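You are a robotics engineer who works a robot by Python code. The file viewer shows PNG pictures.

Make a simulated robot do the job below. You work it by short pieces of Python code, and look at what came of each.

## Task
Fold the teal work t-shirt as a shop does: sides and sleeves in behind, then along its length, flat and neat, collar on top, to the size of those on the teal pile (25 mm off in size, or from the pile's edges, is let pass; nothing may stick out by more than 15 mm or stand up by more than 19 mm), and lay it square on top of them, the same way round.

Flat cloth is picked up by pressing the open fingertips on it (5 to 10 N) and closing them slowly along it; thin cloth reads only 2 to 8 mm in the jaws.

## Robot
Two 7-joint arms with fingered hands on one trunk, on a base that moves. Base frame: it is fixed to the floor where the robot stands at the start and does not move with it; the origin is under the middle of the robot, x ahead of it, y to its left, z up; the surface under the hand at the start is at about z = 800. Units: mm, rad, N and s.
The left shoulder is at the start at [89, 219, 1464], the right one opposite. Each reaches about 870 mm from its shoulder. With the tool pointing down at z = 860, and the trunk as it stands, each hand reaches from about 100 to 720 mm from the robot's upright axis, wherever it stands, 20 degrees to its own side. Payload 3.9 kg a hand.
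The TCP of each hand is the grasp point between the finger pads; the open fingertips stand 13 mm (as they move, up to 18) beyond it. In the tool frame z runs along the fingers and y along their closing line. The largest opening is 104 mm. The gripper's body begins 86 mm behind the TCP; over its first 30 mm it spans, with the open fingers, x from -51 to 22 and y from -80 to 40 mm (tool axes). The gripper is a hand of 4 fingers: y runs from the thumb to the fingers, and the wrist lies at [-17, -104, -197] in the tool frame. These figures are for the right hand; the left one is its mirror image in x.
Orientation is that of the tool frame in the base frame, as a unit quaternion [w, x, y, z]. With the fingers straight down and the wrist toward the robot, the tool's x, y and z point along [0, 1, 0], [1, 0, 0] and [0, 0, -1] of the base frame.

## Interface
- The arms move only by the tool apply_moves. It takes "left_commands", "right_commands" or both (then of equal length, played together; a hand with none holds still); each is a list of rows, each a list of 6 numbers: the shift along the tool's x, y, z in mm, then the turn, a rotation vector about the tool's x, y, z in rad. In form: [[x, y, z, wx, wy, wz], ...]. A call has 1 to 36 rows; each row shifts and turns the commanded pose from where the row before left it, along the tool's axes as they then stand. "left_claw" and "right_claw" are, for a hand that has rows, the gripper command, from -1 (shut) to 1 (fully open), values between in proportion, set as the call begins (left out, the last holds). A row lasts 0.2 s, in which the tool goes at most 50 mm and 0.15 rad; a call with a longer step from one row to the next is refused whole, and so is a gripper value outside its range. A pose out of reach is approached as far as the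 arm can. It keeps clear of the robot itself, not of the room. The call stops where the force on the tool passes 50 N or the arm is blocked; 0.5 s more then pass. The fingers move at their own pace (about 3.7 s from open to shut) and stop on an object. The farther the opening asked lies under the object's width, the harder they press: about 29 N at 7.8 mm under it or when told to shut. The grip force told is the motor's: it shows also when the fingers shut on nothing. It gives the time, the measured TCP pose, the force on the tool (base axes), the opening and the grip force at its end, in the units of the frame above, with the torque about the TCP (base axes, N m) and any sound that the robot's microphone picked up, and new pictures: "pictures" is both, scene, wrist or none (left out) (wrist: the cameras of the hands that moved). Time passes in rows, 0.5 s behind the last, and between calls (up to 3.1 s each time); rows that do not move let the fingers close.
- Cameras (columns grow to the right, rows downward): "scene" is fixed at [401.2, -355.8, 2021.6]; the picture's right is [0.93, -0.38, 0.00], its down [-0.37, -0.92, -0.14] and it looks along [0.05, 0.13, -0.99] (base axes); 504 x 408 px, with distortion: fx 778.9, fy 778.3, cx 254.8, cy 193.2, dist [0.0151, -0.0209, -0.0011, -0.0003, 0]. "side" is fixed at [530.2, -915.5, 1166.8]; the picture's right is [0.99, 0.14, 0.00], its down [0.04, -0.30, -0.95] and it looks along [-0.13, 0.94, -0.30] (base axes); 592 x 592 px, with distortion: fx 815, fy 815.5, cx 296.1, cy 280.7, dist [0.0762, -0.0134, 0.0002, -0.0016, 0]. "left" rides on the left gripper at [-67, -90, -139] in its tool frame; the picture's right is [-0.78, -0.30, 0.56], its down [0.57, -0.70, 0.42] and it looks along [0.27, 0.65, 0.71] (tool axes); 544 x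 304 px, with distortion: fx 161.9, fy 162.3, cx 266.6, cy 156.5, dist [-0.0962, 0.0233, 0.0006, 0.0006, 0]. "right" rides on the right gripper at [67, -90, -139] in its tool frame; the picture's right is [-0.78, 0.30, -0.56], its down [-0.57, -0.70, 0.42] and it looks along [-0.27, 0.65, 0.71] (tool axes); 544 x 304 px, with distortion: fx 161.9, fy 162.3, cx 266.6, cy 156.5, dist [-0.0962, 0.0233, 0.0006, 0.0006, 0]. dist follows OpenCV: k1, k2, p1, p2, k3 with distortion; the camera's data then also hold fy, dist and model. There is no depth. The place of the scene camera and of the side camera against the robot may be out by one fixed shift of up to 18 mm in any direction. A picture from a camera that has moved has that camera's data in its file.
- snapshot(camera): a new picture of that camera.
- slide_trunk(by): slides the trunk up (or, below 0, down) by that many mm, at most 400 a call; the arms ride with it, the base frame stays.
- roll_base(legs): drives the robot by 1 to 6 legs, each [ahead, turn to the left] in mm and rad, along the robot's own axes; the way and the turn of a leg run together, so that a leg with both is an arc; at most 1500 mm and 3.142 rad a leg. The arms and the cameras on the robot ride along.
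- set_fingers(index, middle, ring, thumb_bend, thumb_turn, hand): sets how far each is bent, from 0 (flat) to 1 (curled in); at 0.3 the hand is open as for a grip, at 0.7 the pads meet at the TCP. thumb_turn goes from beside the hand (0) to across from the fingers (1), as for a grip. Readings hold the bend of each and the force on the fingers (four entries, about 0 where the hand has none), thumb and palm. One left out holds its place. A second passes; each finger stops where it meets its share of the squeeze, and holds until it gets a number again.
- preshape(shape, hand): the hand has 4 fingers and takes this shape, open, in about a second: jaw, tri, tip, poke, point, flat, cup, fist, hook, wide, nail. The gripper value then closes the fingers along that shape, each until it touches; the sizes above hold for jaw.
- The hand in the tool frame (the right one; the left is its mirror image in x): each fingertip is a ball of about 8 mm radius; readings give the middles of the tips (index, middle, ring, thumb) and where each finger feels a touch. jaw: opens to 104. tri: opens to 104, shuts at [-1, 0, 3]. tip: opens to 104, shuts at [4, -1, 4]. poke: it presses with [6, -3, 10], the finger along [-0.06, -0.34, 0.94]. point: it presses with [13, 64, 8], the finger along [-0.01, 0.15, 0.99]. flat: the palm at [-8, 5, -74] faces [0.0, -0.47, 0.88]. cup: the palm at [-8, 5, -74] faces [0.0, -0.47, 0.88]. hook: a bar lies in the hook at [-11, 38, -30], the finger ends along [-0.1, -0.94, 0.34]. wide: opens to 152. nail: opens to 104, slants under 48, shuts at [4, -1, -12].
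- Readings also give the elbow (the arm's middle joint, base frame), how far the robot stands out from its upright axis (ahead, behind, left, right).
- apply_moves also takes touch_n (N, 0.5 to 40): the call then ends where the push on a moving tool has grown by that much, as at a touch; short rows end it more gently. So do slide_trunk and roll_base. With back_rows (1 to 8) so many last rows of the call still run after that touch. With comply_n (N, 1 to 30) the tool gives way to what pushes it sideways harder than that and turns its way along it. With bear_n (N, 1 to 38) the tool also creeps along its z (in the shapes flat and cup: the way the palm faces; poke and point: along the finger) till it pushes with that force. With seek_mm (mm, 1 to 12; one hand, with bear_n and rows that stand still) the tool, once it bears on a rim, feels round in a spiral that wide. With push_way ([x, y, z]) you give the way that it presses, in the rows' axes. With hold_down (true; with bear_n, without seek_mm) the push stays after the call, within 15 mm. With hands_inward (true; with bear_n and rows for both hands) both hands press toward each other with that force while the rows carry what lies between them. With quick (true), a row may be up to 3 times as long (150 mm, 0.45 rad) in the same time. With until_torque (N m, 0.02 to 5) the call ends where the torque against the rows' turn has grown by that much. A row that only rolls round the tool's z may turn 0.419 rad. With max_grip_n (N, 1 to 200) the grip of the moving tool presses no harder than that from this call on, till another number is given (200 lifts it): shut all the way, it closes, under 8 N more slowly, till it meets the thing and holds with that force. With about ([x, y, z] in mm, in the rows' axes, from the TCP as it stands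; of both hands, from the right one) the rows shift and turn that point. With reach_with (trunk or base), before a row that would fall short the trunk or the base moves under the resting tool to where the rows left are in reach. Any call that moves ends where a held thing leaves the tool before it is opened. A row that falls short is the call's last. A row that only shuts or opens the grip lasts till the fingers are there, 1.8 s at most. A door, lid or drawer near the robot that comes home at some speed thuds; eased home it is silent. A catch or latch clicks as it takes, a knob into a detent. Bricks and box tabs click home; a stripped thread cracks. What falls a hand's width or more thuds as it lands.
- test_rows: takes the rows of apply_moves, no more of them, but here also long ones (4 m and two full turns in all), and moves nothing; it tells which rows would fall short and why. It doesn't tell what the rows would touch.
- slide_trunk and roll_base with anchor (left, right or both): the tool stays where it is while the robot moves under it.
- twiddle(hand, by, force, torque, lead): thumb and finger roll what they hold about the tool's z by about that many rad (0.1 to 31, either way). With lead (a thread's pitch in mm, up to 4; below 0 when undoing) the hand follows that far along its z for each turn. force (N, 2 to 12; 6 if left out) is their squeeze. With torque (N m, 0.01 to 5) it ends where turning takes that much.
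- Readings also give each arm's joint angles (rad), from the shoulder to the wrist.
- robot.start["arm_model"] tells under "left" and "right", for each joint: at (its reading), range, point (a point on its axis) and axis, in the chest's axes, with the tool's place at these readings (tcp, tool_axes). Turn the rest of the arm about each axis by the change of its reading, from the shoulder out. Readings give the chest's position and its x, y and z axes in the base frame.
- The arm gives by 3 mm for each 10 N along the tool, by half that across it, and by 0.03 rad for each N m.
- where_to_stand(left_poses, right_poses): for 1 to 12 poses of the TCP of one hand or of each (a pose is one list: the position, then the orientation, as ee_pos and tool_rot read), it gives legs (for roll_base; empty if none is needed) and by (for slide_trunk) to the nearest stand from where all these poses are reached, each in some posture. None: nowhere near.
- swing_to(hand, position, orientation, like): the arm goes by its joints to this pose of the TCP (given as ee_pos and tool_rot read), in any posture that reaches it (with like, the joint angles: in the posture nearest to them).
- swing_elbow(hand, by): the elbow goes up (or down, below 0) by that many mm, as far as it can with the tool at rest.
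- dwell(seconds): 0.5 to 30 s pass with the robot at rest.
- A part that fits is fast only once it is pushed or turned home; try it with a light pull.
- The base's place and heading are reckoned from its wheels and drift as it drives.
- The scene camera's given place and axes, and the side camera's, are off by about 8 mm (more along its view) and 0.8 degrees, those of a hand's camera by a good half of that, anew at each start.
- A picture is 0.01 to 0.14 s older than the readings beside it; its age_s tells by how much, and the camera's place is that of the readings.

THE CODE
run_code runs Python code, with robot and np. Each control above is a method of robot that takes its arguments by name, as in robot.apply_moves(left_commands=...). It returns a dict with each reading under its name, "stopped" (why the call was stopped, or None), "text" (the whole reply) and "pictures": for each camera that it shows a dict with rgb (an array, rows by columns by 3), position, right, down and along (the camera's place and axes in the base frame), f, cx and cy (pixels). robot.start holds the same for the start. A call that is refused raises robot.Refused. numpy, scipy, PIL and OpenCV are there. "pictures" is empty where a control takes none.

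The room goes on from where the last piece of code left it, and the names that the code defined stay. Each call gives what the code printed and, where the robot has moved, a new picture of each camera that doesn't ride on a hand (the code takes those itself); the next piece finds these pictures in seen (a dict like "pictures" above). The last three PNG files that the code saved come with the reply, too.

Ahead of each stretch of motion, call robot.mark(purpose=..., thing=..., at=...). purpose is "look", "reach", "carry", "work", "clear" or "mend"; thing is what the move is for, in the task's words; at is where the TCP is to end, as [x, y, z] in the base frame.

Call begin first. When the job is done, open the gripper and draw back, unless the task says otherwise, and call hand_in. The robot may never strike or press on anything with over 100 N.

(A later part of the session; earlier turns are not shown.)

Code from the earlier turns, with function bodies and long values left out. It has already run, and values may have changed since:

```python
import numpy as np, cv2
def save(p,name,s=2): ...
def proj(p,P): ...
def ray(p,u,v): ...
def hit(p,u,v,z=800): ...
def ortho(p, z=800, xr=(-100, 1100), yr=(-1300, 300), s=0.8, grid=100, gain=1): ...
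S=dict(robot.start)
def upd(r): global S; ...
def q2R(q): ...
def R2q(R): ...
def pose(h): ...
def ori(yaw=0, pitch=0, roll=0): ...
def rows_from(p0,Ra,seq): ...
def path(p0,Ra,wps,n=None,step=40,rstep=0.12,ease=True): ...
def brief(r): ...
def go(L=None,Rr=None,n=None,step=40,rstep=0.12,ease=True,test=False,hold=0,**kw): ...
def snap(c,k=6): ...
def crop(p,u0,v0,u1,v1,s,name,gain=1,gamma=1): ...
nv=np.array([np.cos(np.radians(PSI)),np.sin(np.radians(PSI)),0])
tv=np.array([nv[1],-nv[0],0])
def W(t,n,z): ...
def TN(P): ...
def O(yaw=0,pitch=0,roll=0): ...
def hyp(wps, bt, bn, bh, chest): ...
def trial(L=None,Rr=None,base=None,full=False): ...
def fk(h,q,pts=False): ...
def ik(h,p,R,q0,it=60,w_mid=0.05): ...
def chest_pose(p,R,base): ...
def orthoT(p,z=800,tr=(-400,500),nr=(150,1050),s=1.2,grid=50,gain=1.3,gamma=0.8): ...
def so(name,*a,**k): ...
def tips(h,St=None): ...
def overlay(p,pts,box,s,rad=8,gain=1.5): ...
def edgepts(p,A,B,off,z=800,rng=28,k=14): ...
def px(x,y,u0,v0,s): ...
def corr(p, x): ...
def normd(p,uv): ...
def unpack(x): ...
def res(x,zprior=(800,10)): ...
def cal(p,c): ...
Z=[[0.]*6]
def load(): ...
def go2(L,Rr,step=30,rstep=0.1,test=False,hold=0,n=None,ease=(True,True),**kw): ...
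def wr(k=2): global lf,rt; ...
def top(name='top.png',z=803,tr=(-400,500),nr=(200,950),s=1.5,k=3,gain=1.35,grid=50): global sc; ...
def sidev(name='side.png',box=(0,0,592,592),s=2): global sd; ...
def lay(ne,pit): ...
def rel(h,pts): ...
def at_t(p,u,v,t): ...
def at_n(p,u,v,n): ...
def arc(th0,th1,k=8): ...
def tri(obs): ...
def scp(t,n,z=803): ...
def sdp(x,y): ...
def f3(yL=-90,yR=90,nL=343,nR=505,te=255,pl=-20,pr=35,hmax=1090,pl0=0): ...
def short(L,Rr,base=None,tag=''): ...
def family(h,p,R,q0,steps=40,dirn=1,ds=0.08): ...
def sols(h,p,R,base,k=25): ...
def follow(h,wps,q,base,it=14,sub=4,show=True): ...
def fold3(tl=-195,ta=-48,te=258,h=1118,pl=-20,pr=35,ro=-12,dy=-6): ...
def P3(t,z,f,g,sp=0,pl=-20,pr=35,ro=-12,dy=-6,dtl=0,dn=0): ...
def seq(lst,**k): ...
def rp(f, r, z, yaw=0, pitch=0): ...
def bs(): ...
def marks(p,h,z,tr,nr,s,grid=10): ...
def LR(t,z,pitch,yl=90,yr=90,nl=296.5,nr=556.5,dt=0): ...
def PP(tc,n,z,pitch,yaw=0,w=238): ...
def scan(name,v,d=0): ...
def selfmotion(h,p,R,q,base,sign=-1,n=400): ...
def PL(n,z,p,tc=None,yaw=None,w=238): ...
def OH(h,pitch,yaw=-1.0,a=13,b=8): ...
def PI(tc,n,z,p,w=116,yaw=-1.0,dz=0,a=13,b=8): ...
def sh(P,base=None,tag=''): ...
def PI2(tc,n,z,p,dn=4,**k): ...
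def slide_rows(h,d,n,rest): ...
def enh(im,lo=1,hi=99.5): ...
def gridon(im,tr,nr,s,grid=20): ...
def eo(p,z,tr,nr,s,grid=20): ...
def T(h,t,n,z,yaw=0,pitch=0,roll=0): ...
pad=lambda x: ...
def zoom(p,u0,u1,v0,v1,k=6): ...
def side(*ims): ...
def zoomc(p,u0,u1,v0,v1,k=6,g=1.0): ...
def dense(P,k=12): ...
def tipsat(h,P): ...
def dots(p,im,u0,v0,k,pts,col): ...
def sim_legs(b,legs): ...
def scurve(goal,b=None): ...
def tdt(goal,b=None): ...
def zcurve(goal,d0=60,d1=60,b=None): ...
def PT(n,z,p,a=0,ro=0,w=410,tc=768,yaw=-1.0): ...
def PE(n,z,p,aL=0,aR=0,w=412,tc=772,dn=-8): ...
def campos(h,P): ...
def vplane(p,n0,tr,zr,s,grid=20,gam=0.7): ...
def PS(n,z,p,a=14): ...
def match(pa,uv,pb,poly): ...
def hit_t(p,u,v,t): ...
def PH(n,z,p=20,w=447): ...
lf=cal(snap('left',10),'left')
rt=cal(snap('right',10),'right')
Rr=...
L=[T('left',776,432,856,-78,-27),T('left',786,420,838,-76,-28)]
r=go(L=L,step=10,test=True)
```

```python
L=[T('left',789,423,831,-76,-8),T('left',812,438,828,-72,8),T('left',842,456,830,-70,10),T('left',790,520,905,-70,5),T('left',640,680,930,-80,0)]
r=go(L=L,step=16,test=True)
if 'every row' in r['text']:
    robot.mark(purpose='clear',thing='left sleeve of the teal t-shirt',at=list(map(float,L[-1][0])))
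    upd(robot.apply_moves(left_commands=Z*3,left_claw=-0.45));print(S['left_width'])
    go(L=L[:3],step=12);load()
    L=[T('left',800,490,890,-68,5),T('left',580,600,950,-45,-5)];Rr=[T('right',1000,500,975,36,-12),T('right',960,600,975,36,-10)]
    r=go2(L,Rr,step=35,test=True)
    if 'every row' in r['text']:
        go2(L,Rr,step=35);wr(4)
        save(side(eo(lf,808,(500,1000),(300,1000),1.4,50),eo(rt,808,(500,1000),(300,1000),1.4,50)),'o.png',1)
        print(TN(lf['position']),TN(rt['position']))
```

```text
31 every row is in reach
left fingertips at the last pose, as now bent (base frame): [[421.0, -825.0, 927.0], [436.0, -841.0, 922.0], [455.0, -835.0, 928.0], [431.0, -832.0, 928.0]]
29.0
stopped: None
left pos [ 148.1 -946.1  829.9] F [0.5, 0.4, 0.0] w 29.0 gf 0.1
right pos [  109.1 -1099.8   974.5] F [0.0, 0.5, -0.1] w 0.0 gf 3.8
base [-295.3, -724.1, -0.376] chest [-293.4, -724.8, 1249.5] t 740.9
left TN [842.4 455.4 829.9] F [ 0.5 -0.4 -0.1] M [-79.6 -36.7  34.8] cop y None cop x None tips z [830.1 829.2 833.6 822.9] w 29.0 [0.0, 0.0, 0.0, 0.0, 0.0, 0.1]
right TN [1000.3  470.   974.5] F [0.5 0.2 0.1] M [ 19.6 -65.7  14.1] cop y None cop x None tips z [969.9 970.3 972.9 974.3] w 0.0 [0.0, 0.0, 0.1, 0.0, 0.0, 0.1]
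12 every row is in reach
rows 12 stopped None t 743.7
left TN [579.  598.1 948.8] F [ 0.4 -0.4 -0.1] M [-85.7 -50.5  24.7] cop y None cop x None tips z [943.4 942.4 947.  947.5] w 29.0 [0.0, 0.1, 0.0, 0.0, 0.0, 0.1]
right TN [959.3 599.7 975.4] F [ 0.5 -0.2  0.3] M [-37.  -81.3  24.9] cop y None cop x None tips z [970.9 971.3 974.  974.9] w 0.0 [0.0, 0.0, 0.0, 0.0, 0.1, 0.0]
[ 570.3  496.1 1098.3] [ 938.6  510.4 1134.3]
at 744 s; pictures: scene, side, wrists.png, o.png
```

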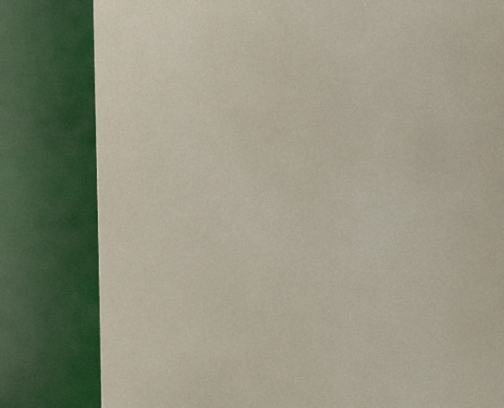

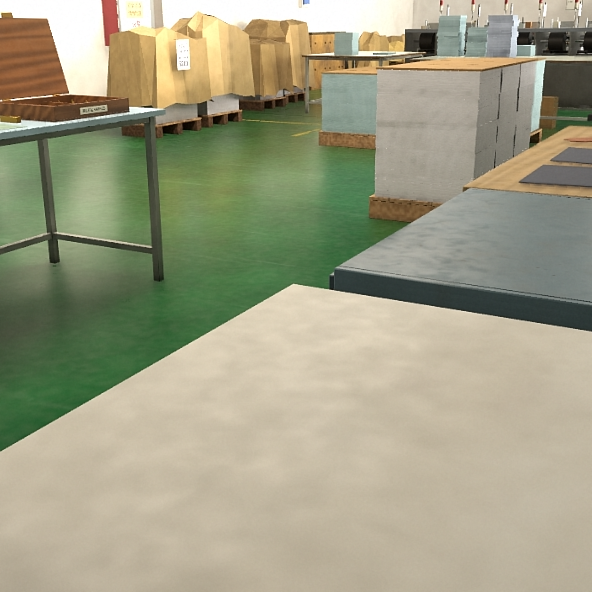

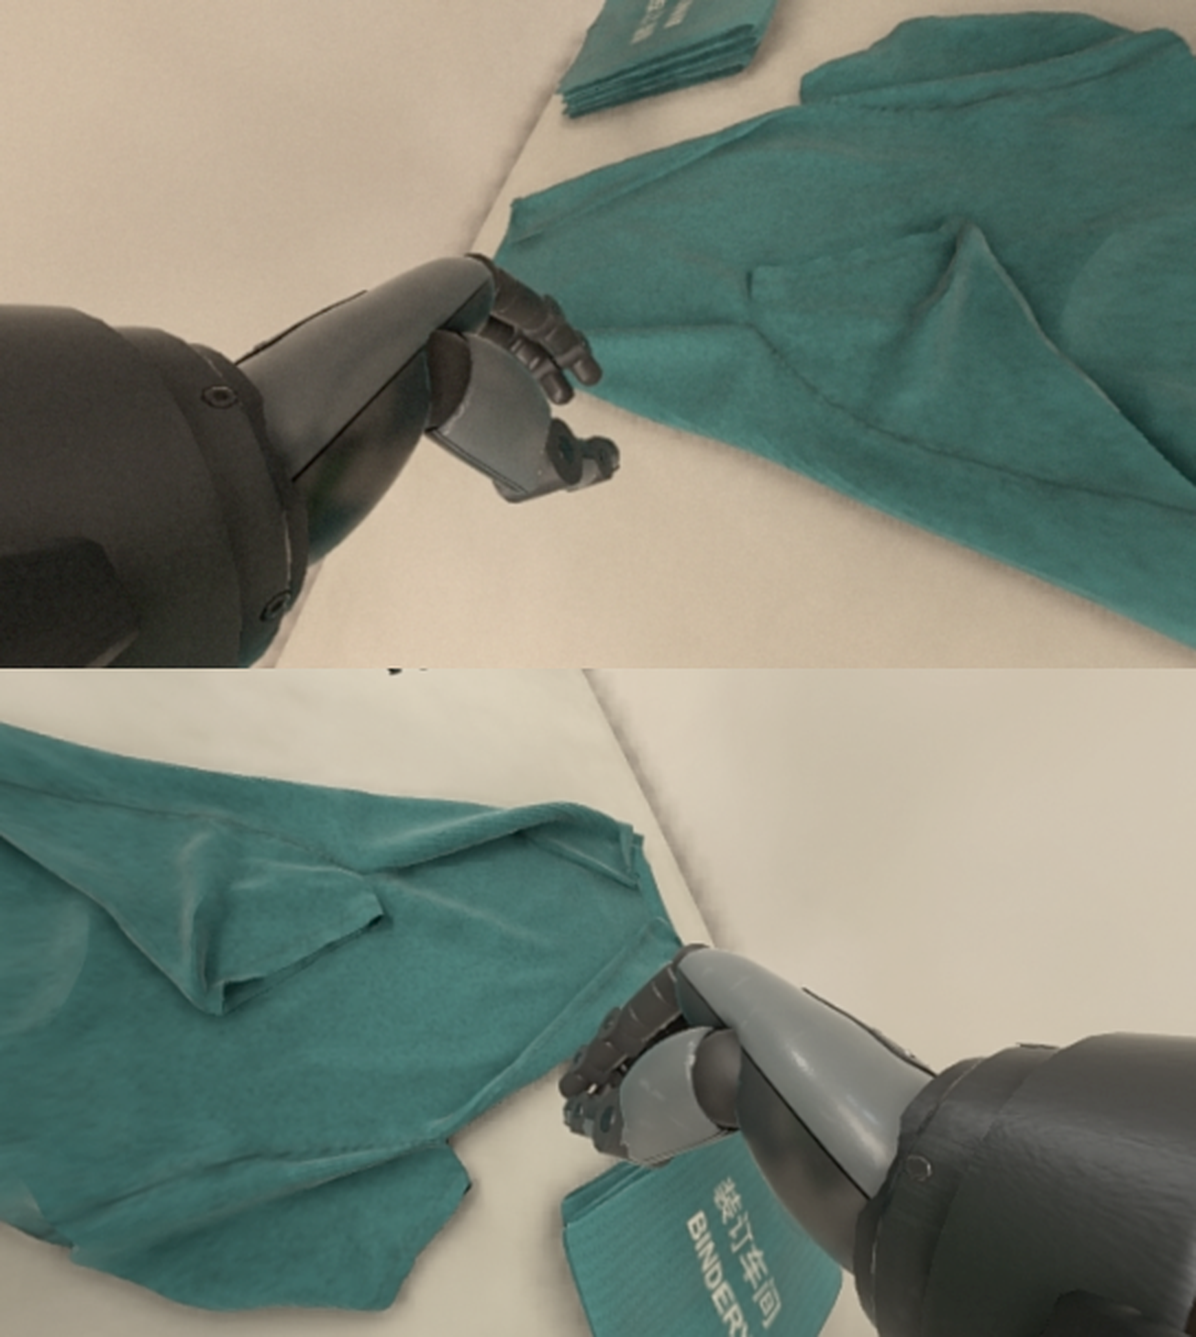

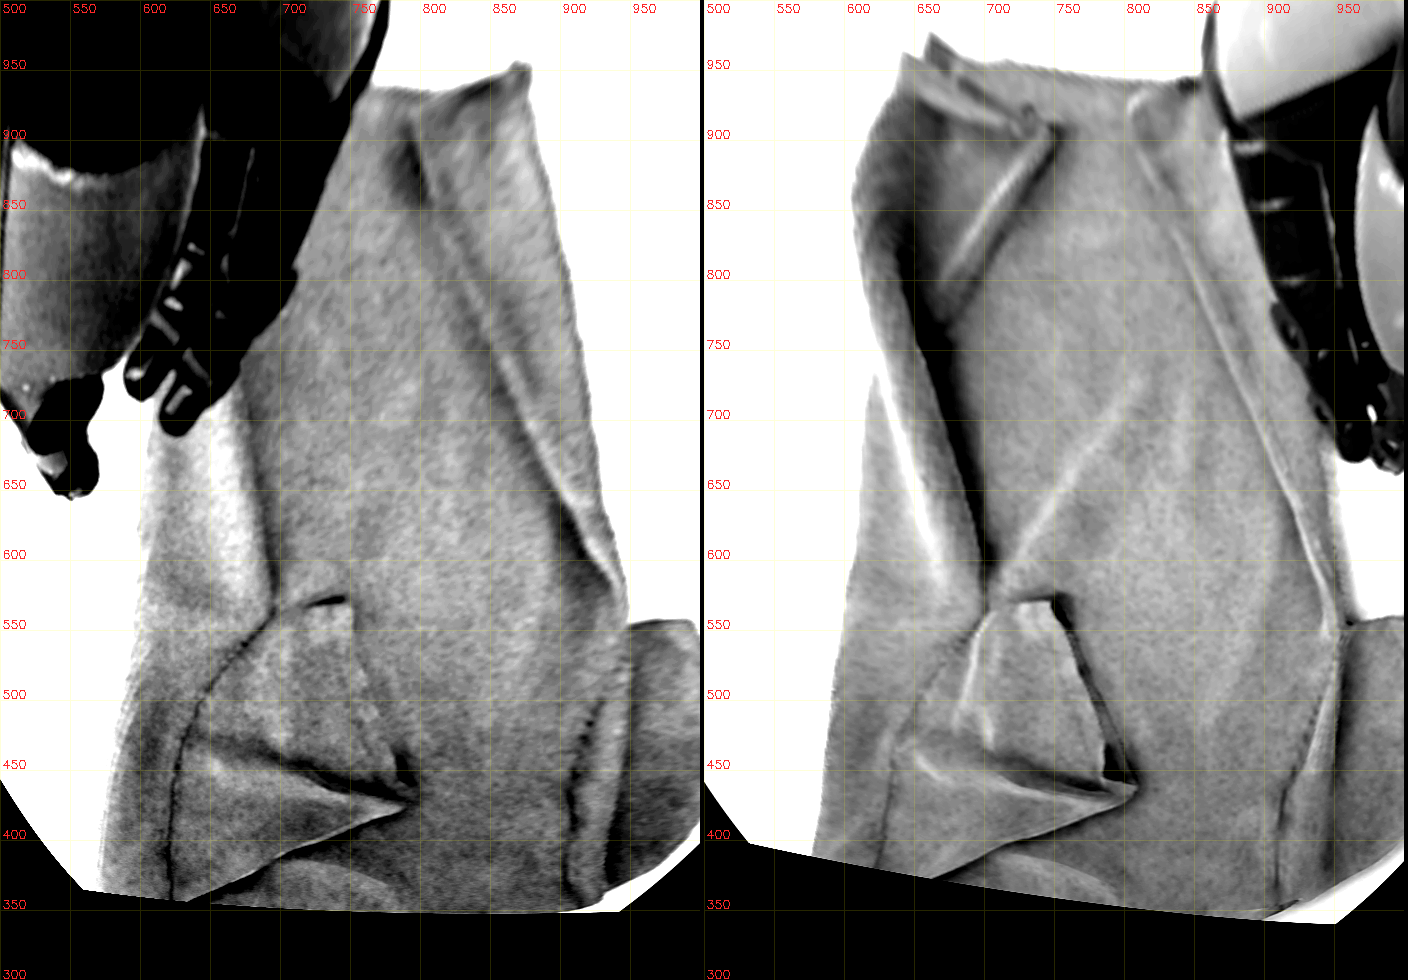

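```python
L=[T('left',520,520,965,-35,-8),T('left',480,470,972,-32,-12)];Rr=[T('right',1005,520,925,62,-4),T('right',1027,474,858,89,0)]
r=go2(L,Rr,step=30,rstep=0.12,test=True);short(None,[T('right',1027,474,803,90,0)])
if 'every row' in r['text']:
    robot.mark(purpose='reach',thing='right sleeve of the teal t-shirt',at=list(map(float,W(1027,474,812))))
    go2(L,Rr,step=30,rstep=0.12,right_claw=-0.1);wr(4)
    save(side(eo(lf,806,(500,1080),(270,1000),1.05,50),marks(rt,'right',804,(840,1110),(330,620),2.6,20)),'o.png',1)
```

```text
10 every row is in reach
 None every row is in reach
rows 10 stopped None t 746.2
left TN [479.4 469.  972.8] F [ 0.6  0.  -0.2] M [-23.9 -72.6  56.3] cop y None cop x None tips z [964.5 963.8 968.6 974.4] w 29.0 [0.0, 0.0, 0.0, 0.0, 0.0, 0.0]
right TN [1025.5  474.   857.6] F [-0.   0.4  0. ] M [ 63.1  -2.4 -20.2] cop y None cop x None tips z [853.9 854.1 857.5 854.4] w 45.0 [0.0, 0.0, 0.1, 0.0, 0.1, 0.0]
at 746 s; pictures: scene, side, wrists.png, o.png
```

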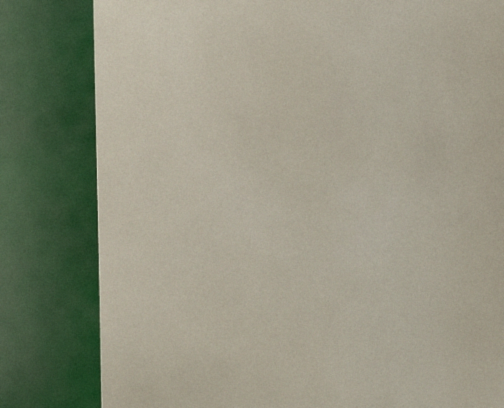

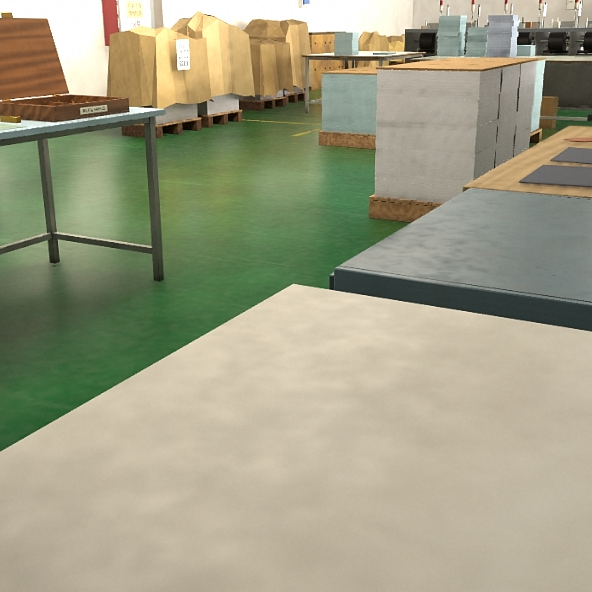

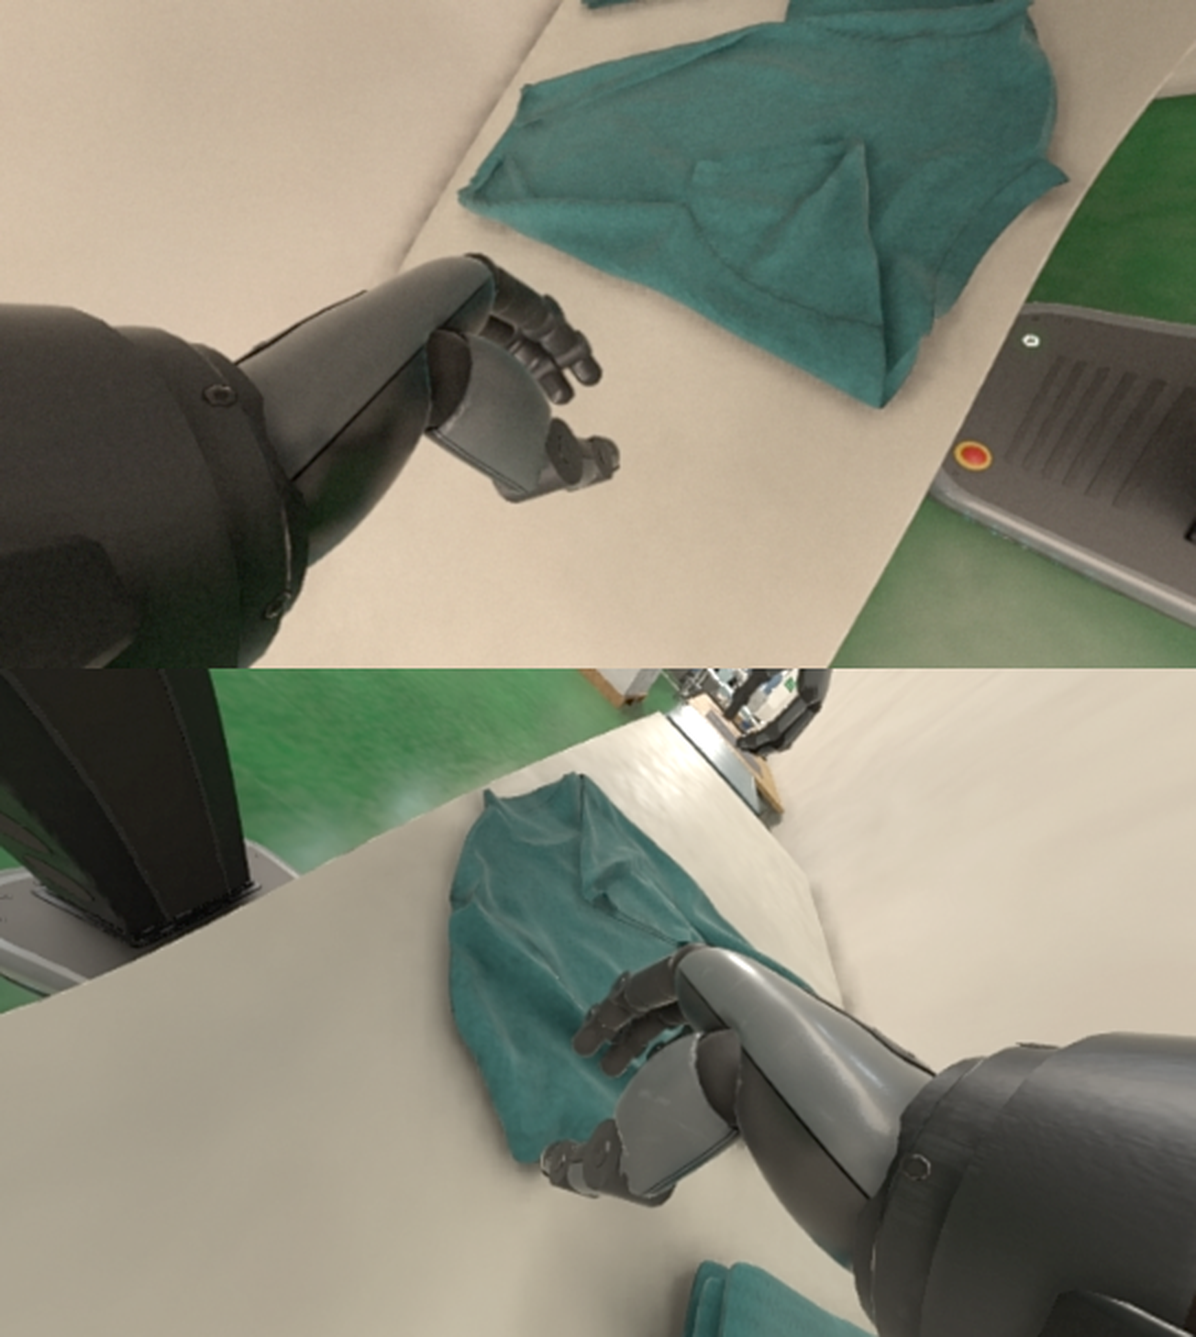

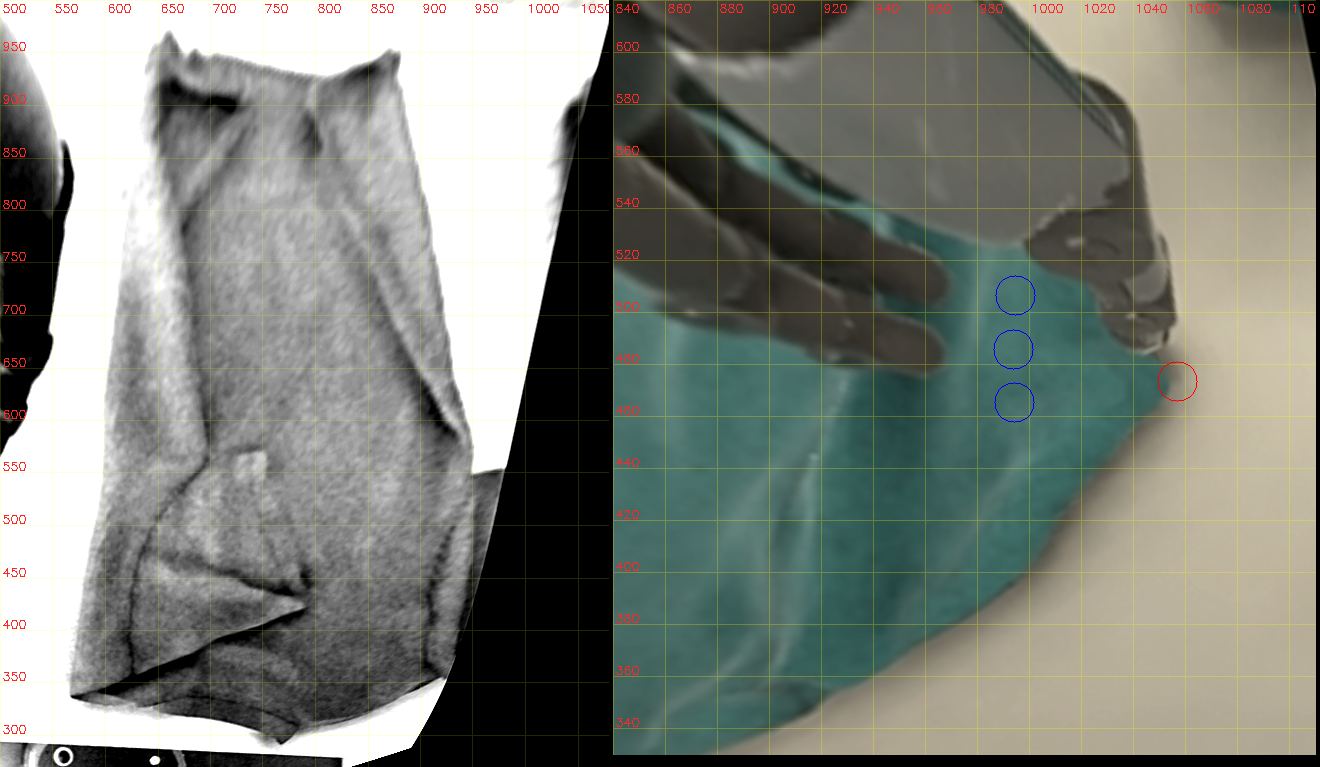

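```python
go(Rr=[T('right',1037,472,822,90,0)],step=14)
upd(robot.apply_moves(right_commands=Z*6,bear_n=6.5));load()
if S['right_contact_force'][2]>3:
    upd(robot.apply_moves(right_commands=Z*10,right_claw=-1,bear_n=6.5,max_grip_n=200));load()
    Rr=[T('right',1042,466,838,90,3),T('right',1046,452,878,88,10)]
    robot.mark(purpose='work',thing='right sleeve of the teal t-shirt',at=list(map(float,W(668,455,842))))
    go(Rr=Rr,step=12);load();wr(3)
```

```text
stopped: None
left pos [ 282.4 -609.3  972.2] F [0.5, 0.4, 0.3] w 29.0 gf 0.0
right pos [   98.8 -1135.5   821.7] F [0.1, 0.4, -0.1] w 45.0 gf 0.1
base [-295.3, -724.1, -0.376] chest [-293.5, -724.1, 1250.8] t 747.5
left TN [479.8 468.5 972.9] F [ 0.5 -0.2 -0.3] M [-36.3 -59.3  43.1] cop y None cop x None tips z [964.6 963.9 968.7 974.5] w 29.0 [0.0, 0.0, 0.1, 0.0, 0.1, 0.0]
right TN [1036.6  472.3  810.9] F [ 0.9 -0.3 -7.6] M [-182.6   54.8  -58.7] cop y 24.0 cop x 7.2 tips z [807.4 807.6 811.  807.5] w 46.5 [0.0, 0.0, 0.1, 0.0, 0.1, 0.0]
left TN [479.8 468.9 972.8] F [ 0.6 -0.1 -0.3] M [-37.9 -73.1  46.1] cop y None cop x None tips z [964.5 963.8 968.6 974.4] w 29.0 [0.1, 0.1, 0.0, 0.0, 0.0, 0.1]
right TN [1035.9  472.9  812.2] F [ 0.2  0.7 -6.4] M [73.3 26.9 -0.1] cop y -11.5 cop x 4.2 tips z [807.2 808.2 812.5 808.4] w 0.0 [0.0, 0.0, 0.0, 0.0, 0.0, 0.0]
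stopped: None
left pos [ 282.5 -609.1  972.3] F [0.3, 0.4, 0.4] w 29.0 gf 0.1
right pos [   76.2 -1137.6   875.1] F [0.7, 0.8, -0.1] w 0.0 gf 28.8
base [-295.3, -724.1, -0.376] chest [-293.4, -724.1, 1250.6] t 755.7
left TN [479.9 469.6 972.3] F [ 0.5 -0.2 -0.4] M [-22.2 -60.9  43.5] cop y None cop x None tips z [964.  963.3 968.1 973.9] w 29.0 [0.1, 0.0, 0.0, 0.1, 0.1, 0.1]
right TN [1046.9  451.6  875.1] F [-0.4  1.   0.3] M [83.5 22.1 -6.2] cop y None cop x None tips z [870.9 871.7 875.5 869. ] w 0.0 [0.0, 0.1, 0.0, 0.0, 0.0, 0.0]
at 756 s; pictures: scene, side, wrists.png
```

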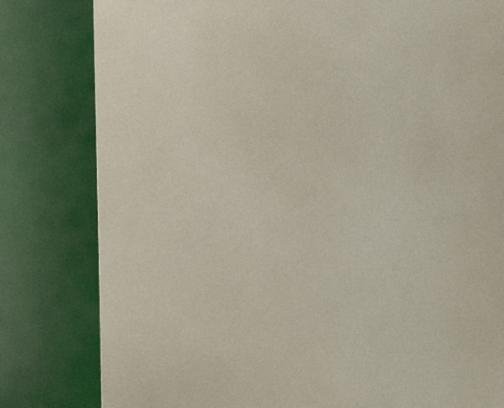

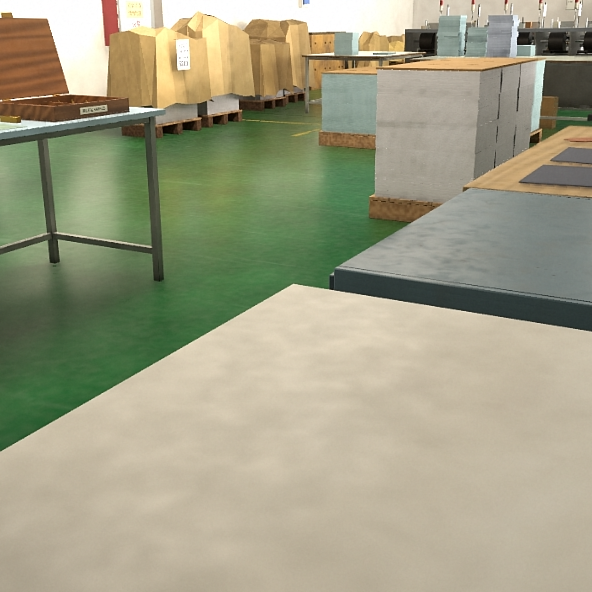

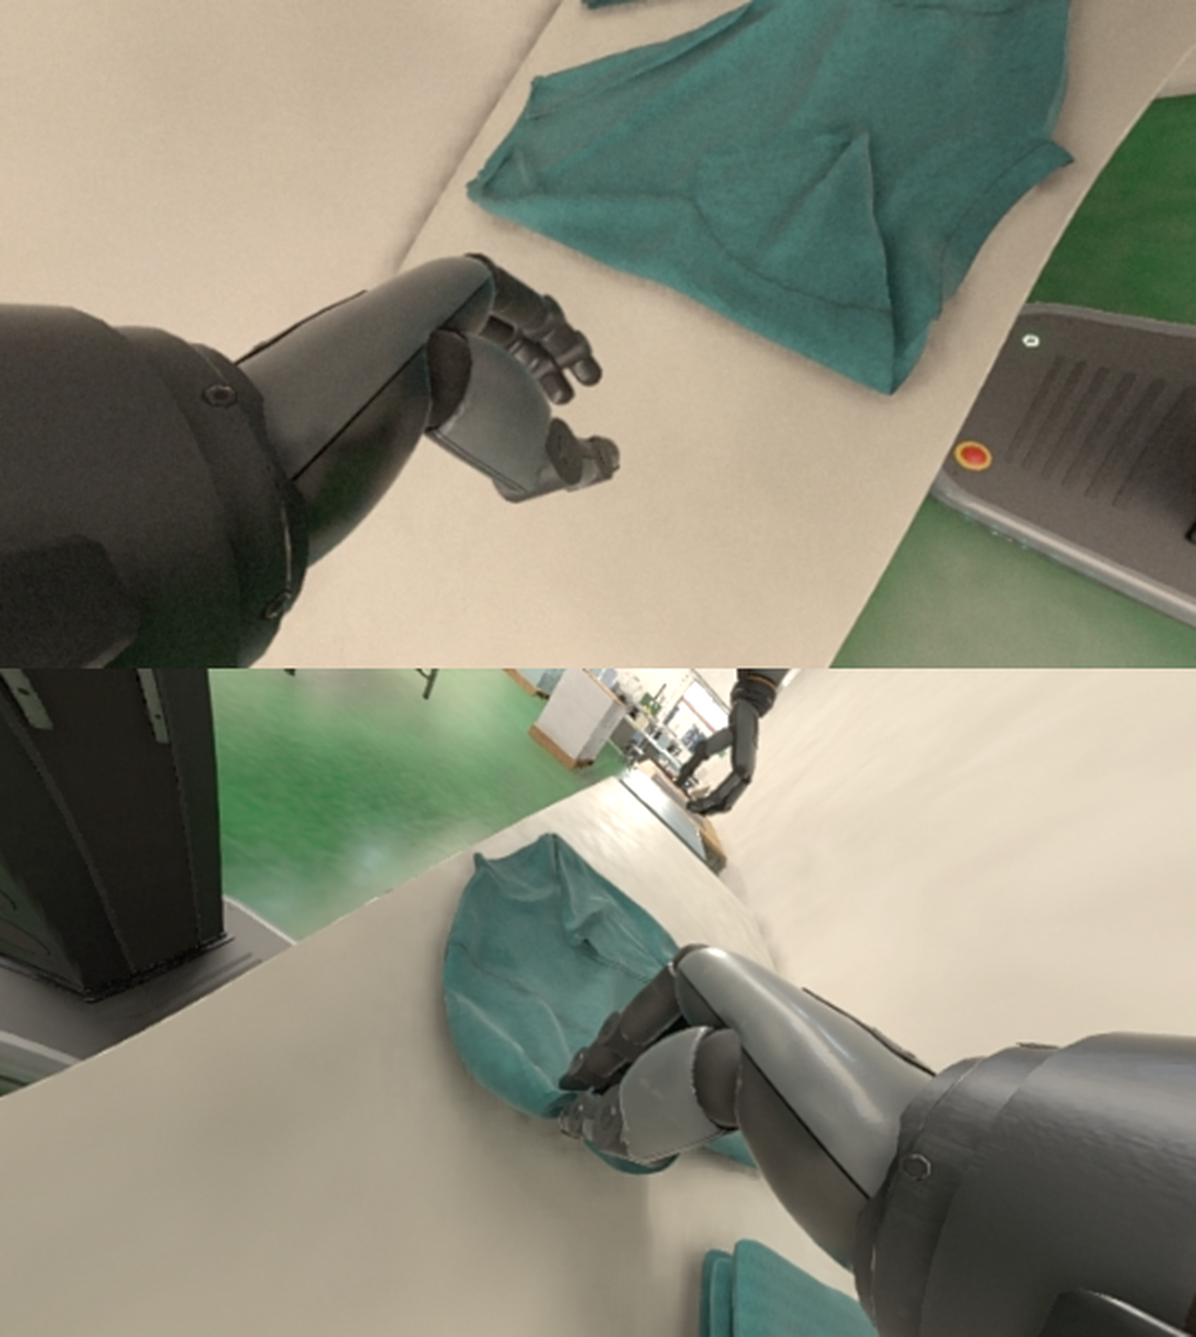

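```python
def edges(p,z,ns,t0,t1):
    out=[]
    for n in ns:
        ts=np.arange(t0,t1,1.);P=ts[:,None]*tv+n*nv+np.array([0,0,z]);uv=proj(p,P).astype(np.float32)
        c=cv2.remap(p['rgb'],uv[None,:,0],uv[None,:,1],cv2.INTER_LINEAR)[0].astype(float)
        m=(c[:,1]-c[:,0]>12)&(c[:,2]>c[:,0]+8)
        i=np.where(m)[0];out.append((n,)+((ts[i[0]],ts[i[-1]]) if len(i) else (None,None)))
    return out
print(edges(lf,806,range(340,960,50),520,1000))
save(side(eo(lf,806,(500,1080),(270,1000),1.3,50)),'o.png',1)
```

```text
[(340, np.float64(580.0), np.float64(919.0)), (390, np.float64(585.0), np.float64(939.0)), (440, np.float64(590.0), np.float64(955.0)), (490, np.float64(599.0), np.float64(967.0)), (540, np.float64(606.0), np.float64(979.0)), (590, np.float64(608.0), np.float64(989.0)), (640, np.float64(613.0), np.float64(962.0)), (690, np.float64(619.0), np.float64(935.0)), (740, np.float64(626.0), np.float64(927.0)), (790, np.float64(633.0), np.float64(916.0)), (840, np.float64(637.0), np.float64(903.0)), (890, np.float64(648.0), np.float64(894.0)), (940, np.float64(671.0), np.float64(673.0))]
at 756 s; pictures: o.png
```

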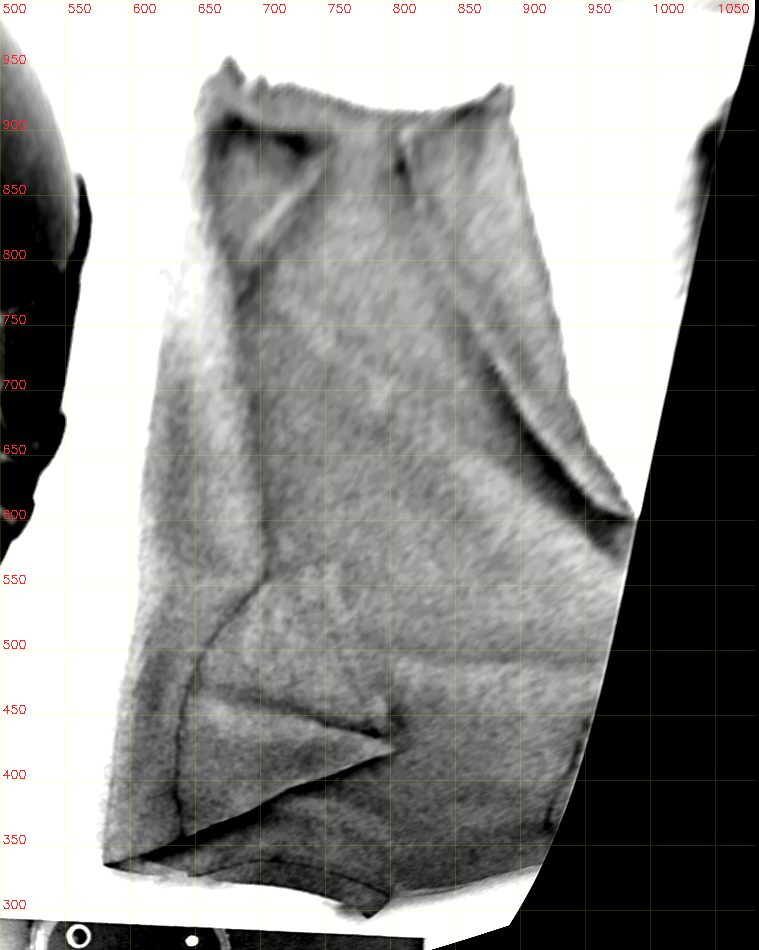

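```python
Rr=[T('right',985,458,940,86,8),T('right',872,464,985,84,-2),T('right',770,466,928,82,-16),T('right',705,464,870,80,-26)]
L=[T('left',480,470,972,-32,-12),T('left',478,480,975,-34,-12),T('left',470,500,978,-38,-10),T('left',465,520,980,-42,-8)]
r=go2(L,Rr,step=24,rstep=0.1,test=True)
if 'every row' in r['text']:
    go2(L,Rr,step=24,rstep=0.1);wr(4)
    save(side(eo(lf,808,(500,1000),(270,1000),1.3,50),eo(rt,808,(500,1000),(270,1000),1.3,50)),'o.png',1)
    print(TN(lf['position']),TN(rt['position']));print([tuple(map(lambda x:x and int(x),e)) for e in edges(lf,810,range(320,960,50),520,1000)])
```

```text
20 every row is in reach
rows 20 stopped None t 760.5
left TN [464.9 519.6 979.9] F [ 0.3 -0.2 -0.2] M [-65.3 -44.   26.6] cop y None cop x None tips z [973.1 972.3 977.  980. ] w 29.0 [0.1, 0.0, 0.1, 0.0, 0.0, 0.1]
right TN [704.7 462.8 870.4] F [0.7 0.  0.7] M [ -15.7 -136.5   65.7] cop y None cop x None tips z [864.  864.9 869.8 870.9] w 0.0 [0.0, 0.1, 0.0, 0.0, 0.0, 0.0]
[ 468.1  424.1 1132.7] [ 709.   392.8 1039.1]
[(320, 701, 856), (370, 581, 856), (420, 586, 855), (470, 594, 715), (520, 602, 712), (570, 606, 756), (620, 608, 850), (670, 616, 861), (720, 621, 867), (770, 628, 865), (820, 634, 875), (870, 642, 891), (920, 656, 883)]
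at 761 s; pictures: scene, side, wrists.png, o.png
```

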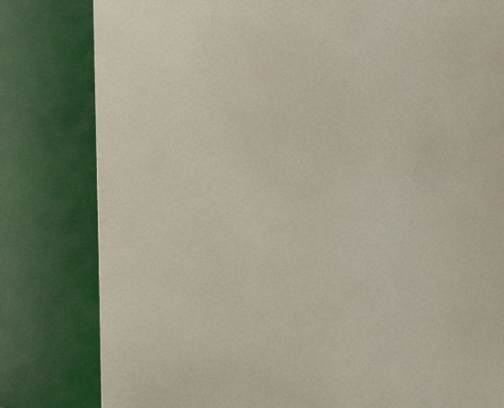

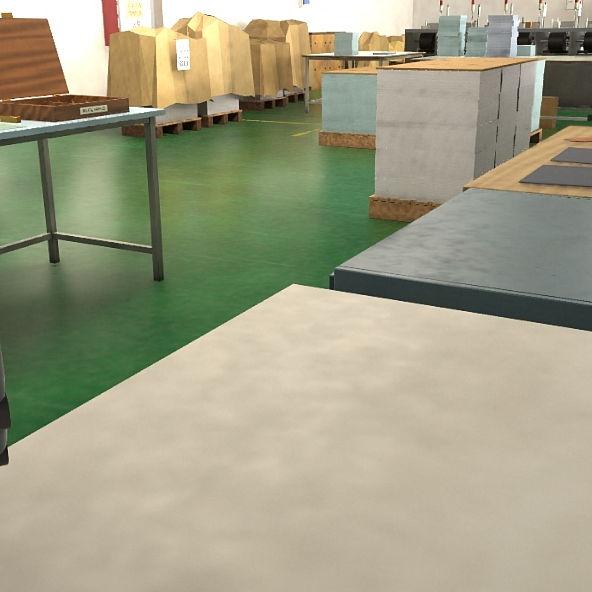

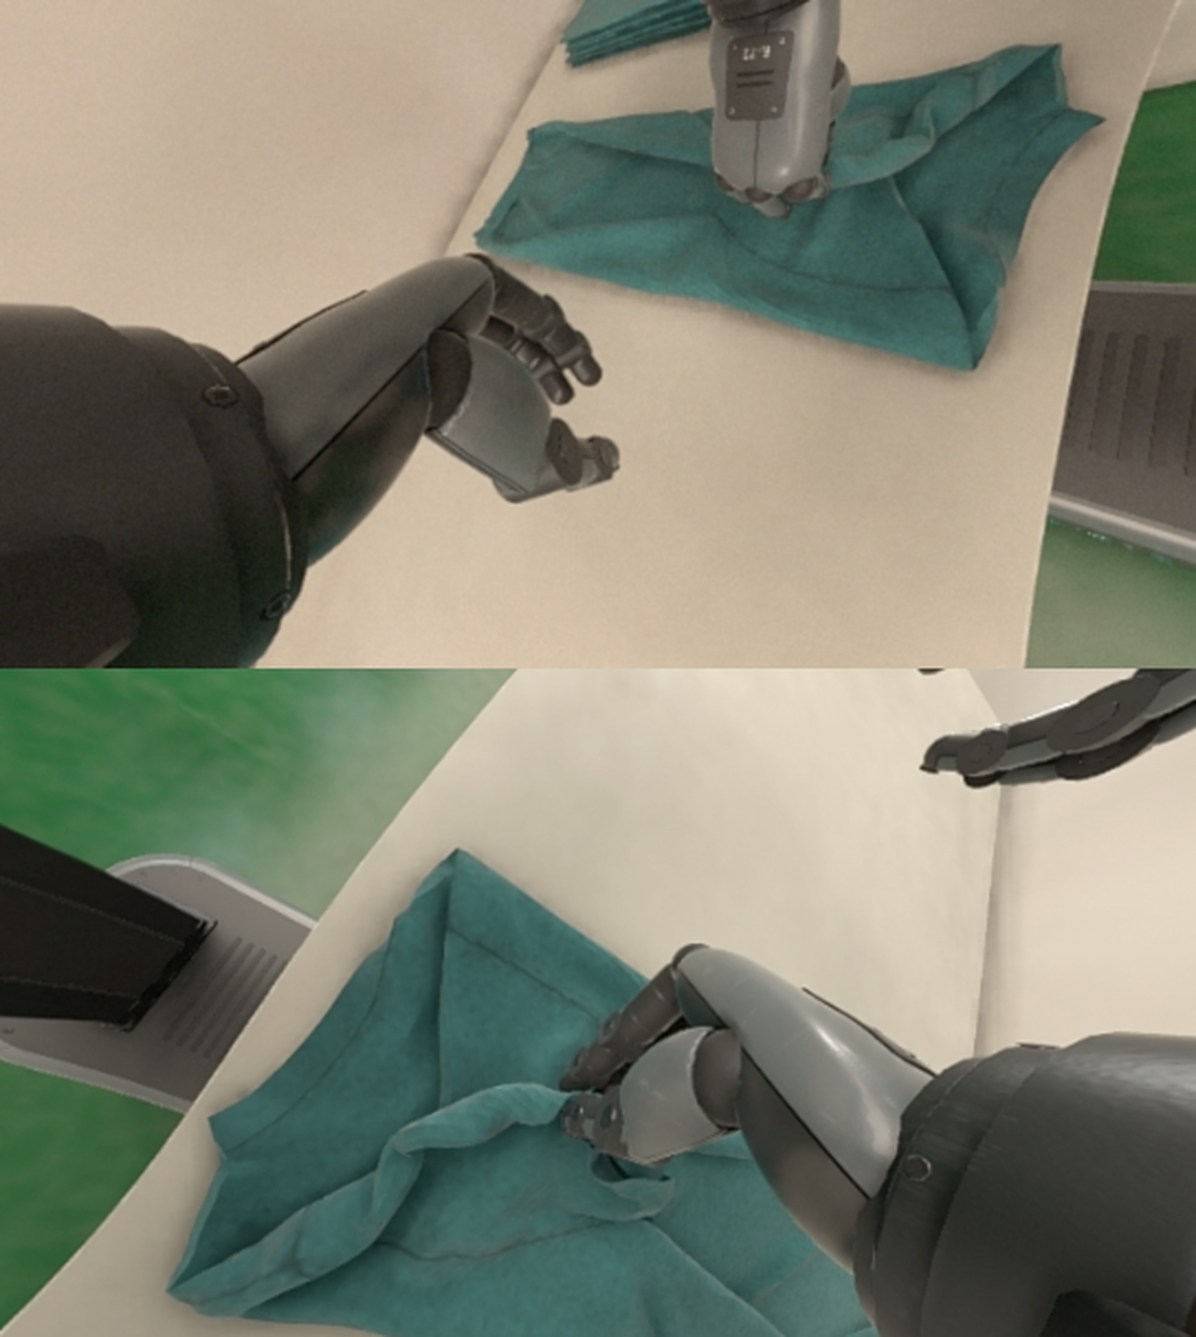

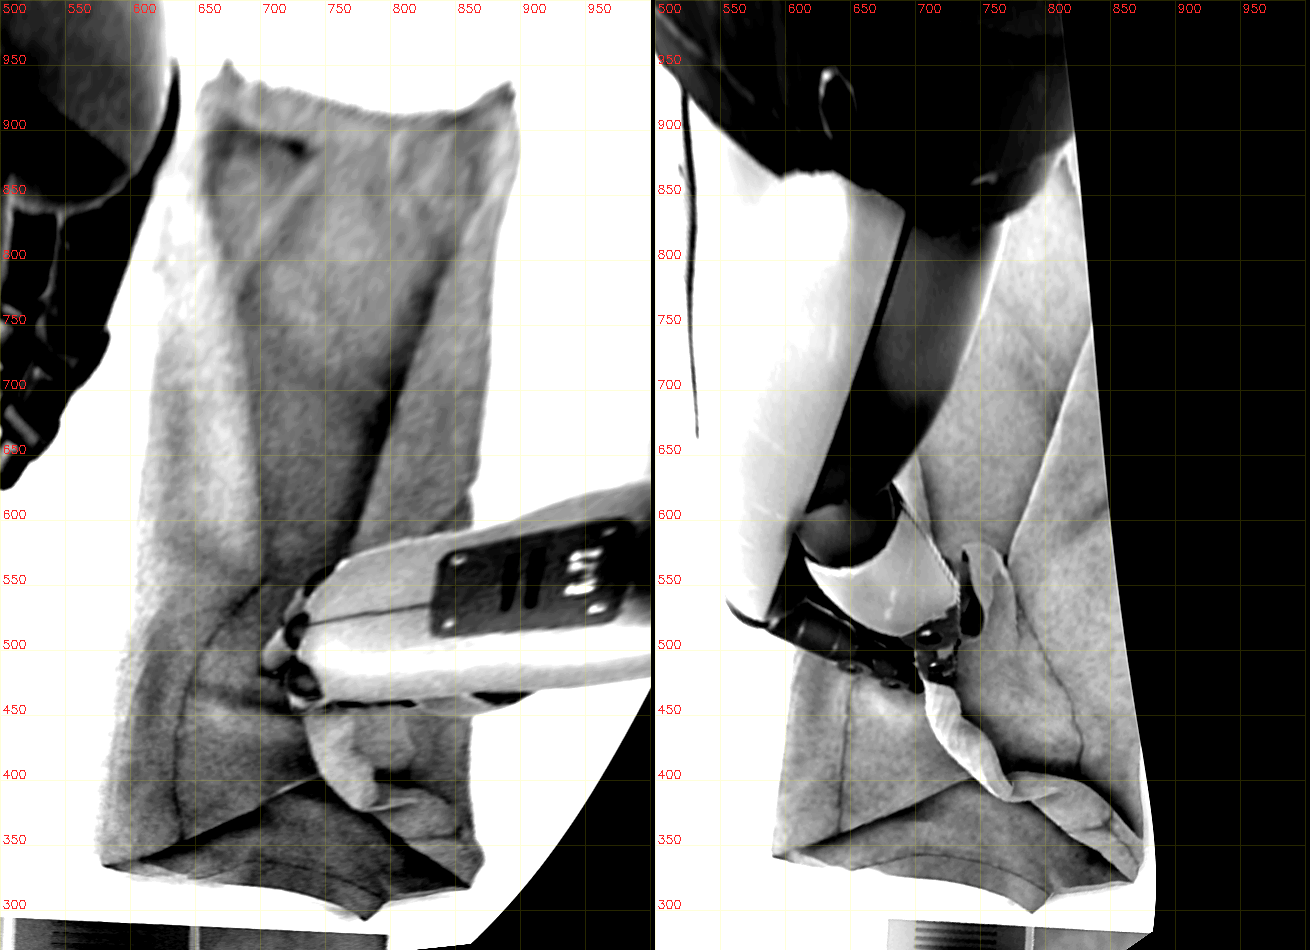

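```python
print(bs()); print(TN(pose('left')[0]), TN(pose('right')[0]))
wr(2)
```

```text
base t,n [781.1 -36.7] heading -2.0 chest 1251.0
(np.float64(781.1398692315789), np.float64(-36.6524855483468), np.float64(-2.0432130969189544))
[464.9 519.6 979.9] [704.7 462.8 870.4]
at 761 s; pictures: wrists.png
```

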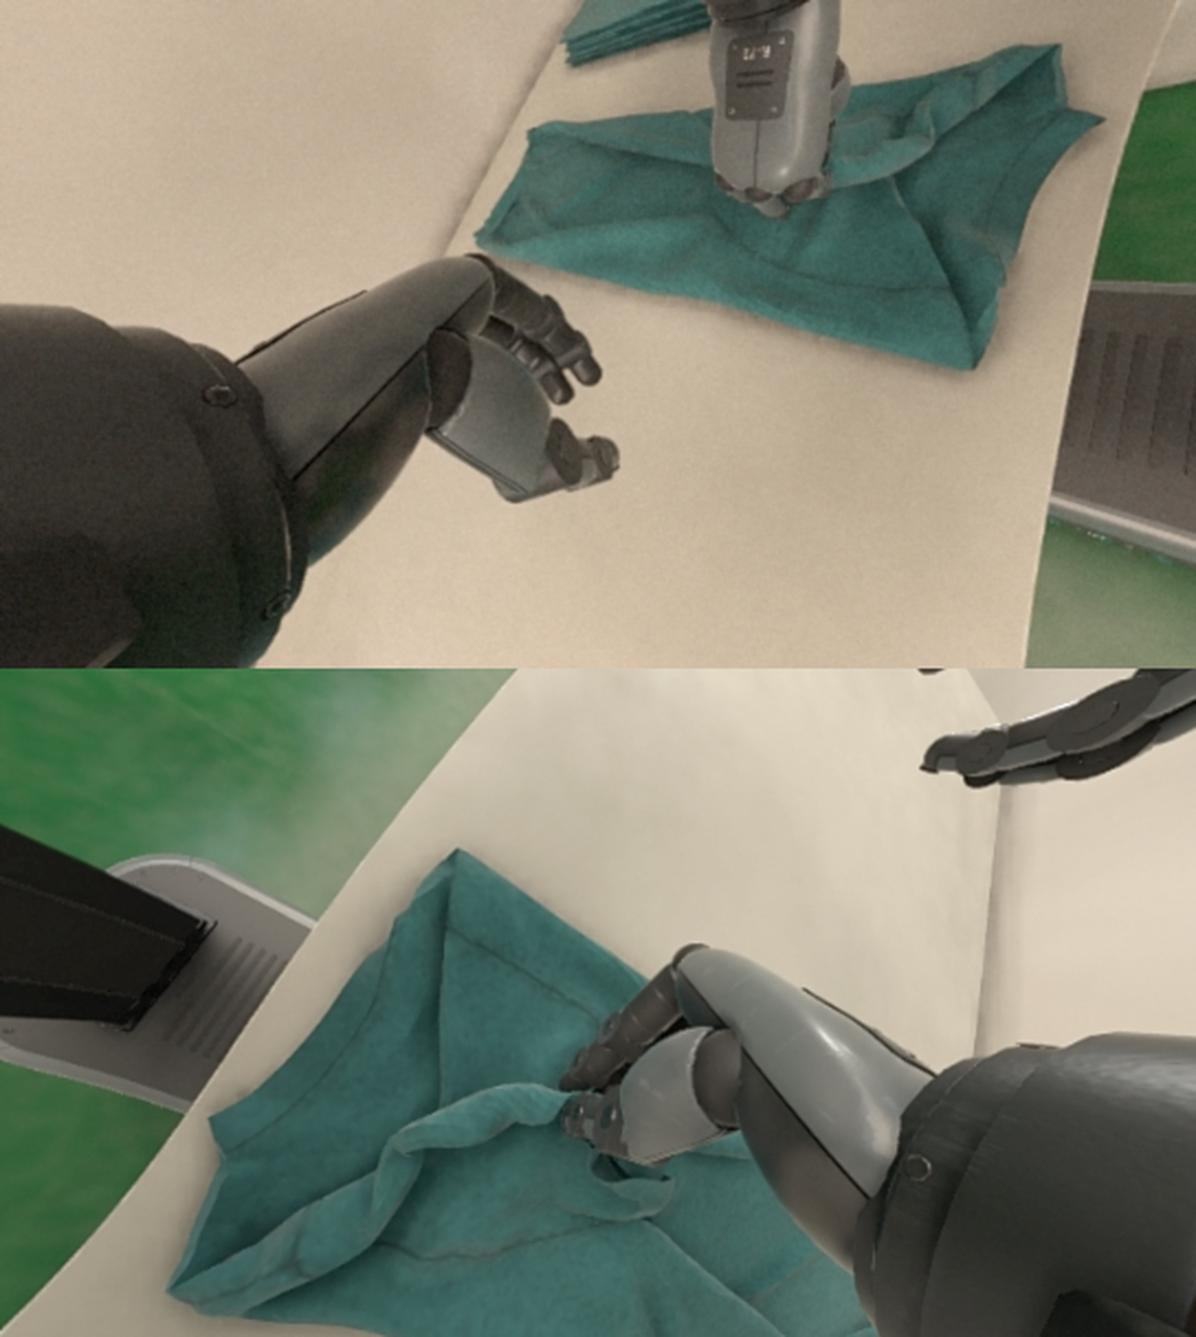

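```python
a=eo(lf,806,(540,960),(260,1000),1.4,grid=50); save(a,'a.png',1)
b=eo(rt,806,(540,960),(260,760),2.0,grid=50); save(b,'b.png',1)
```

```text
at 761 s; pictures: a.png, b.png
```

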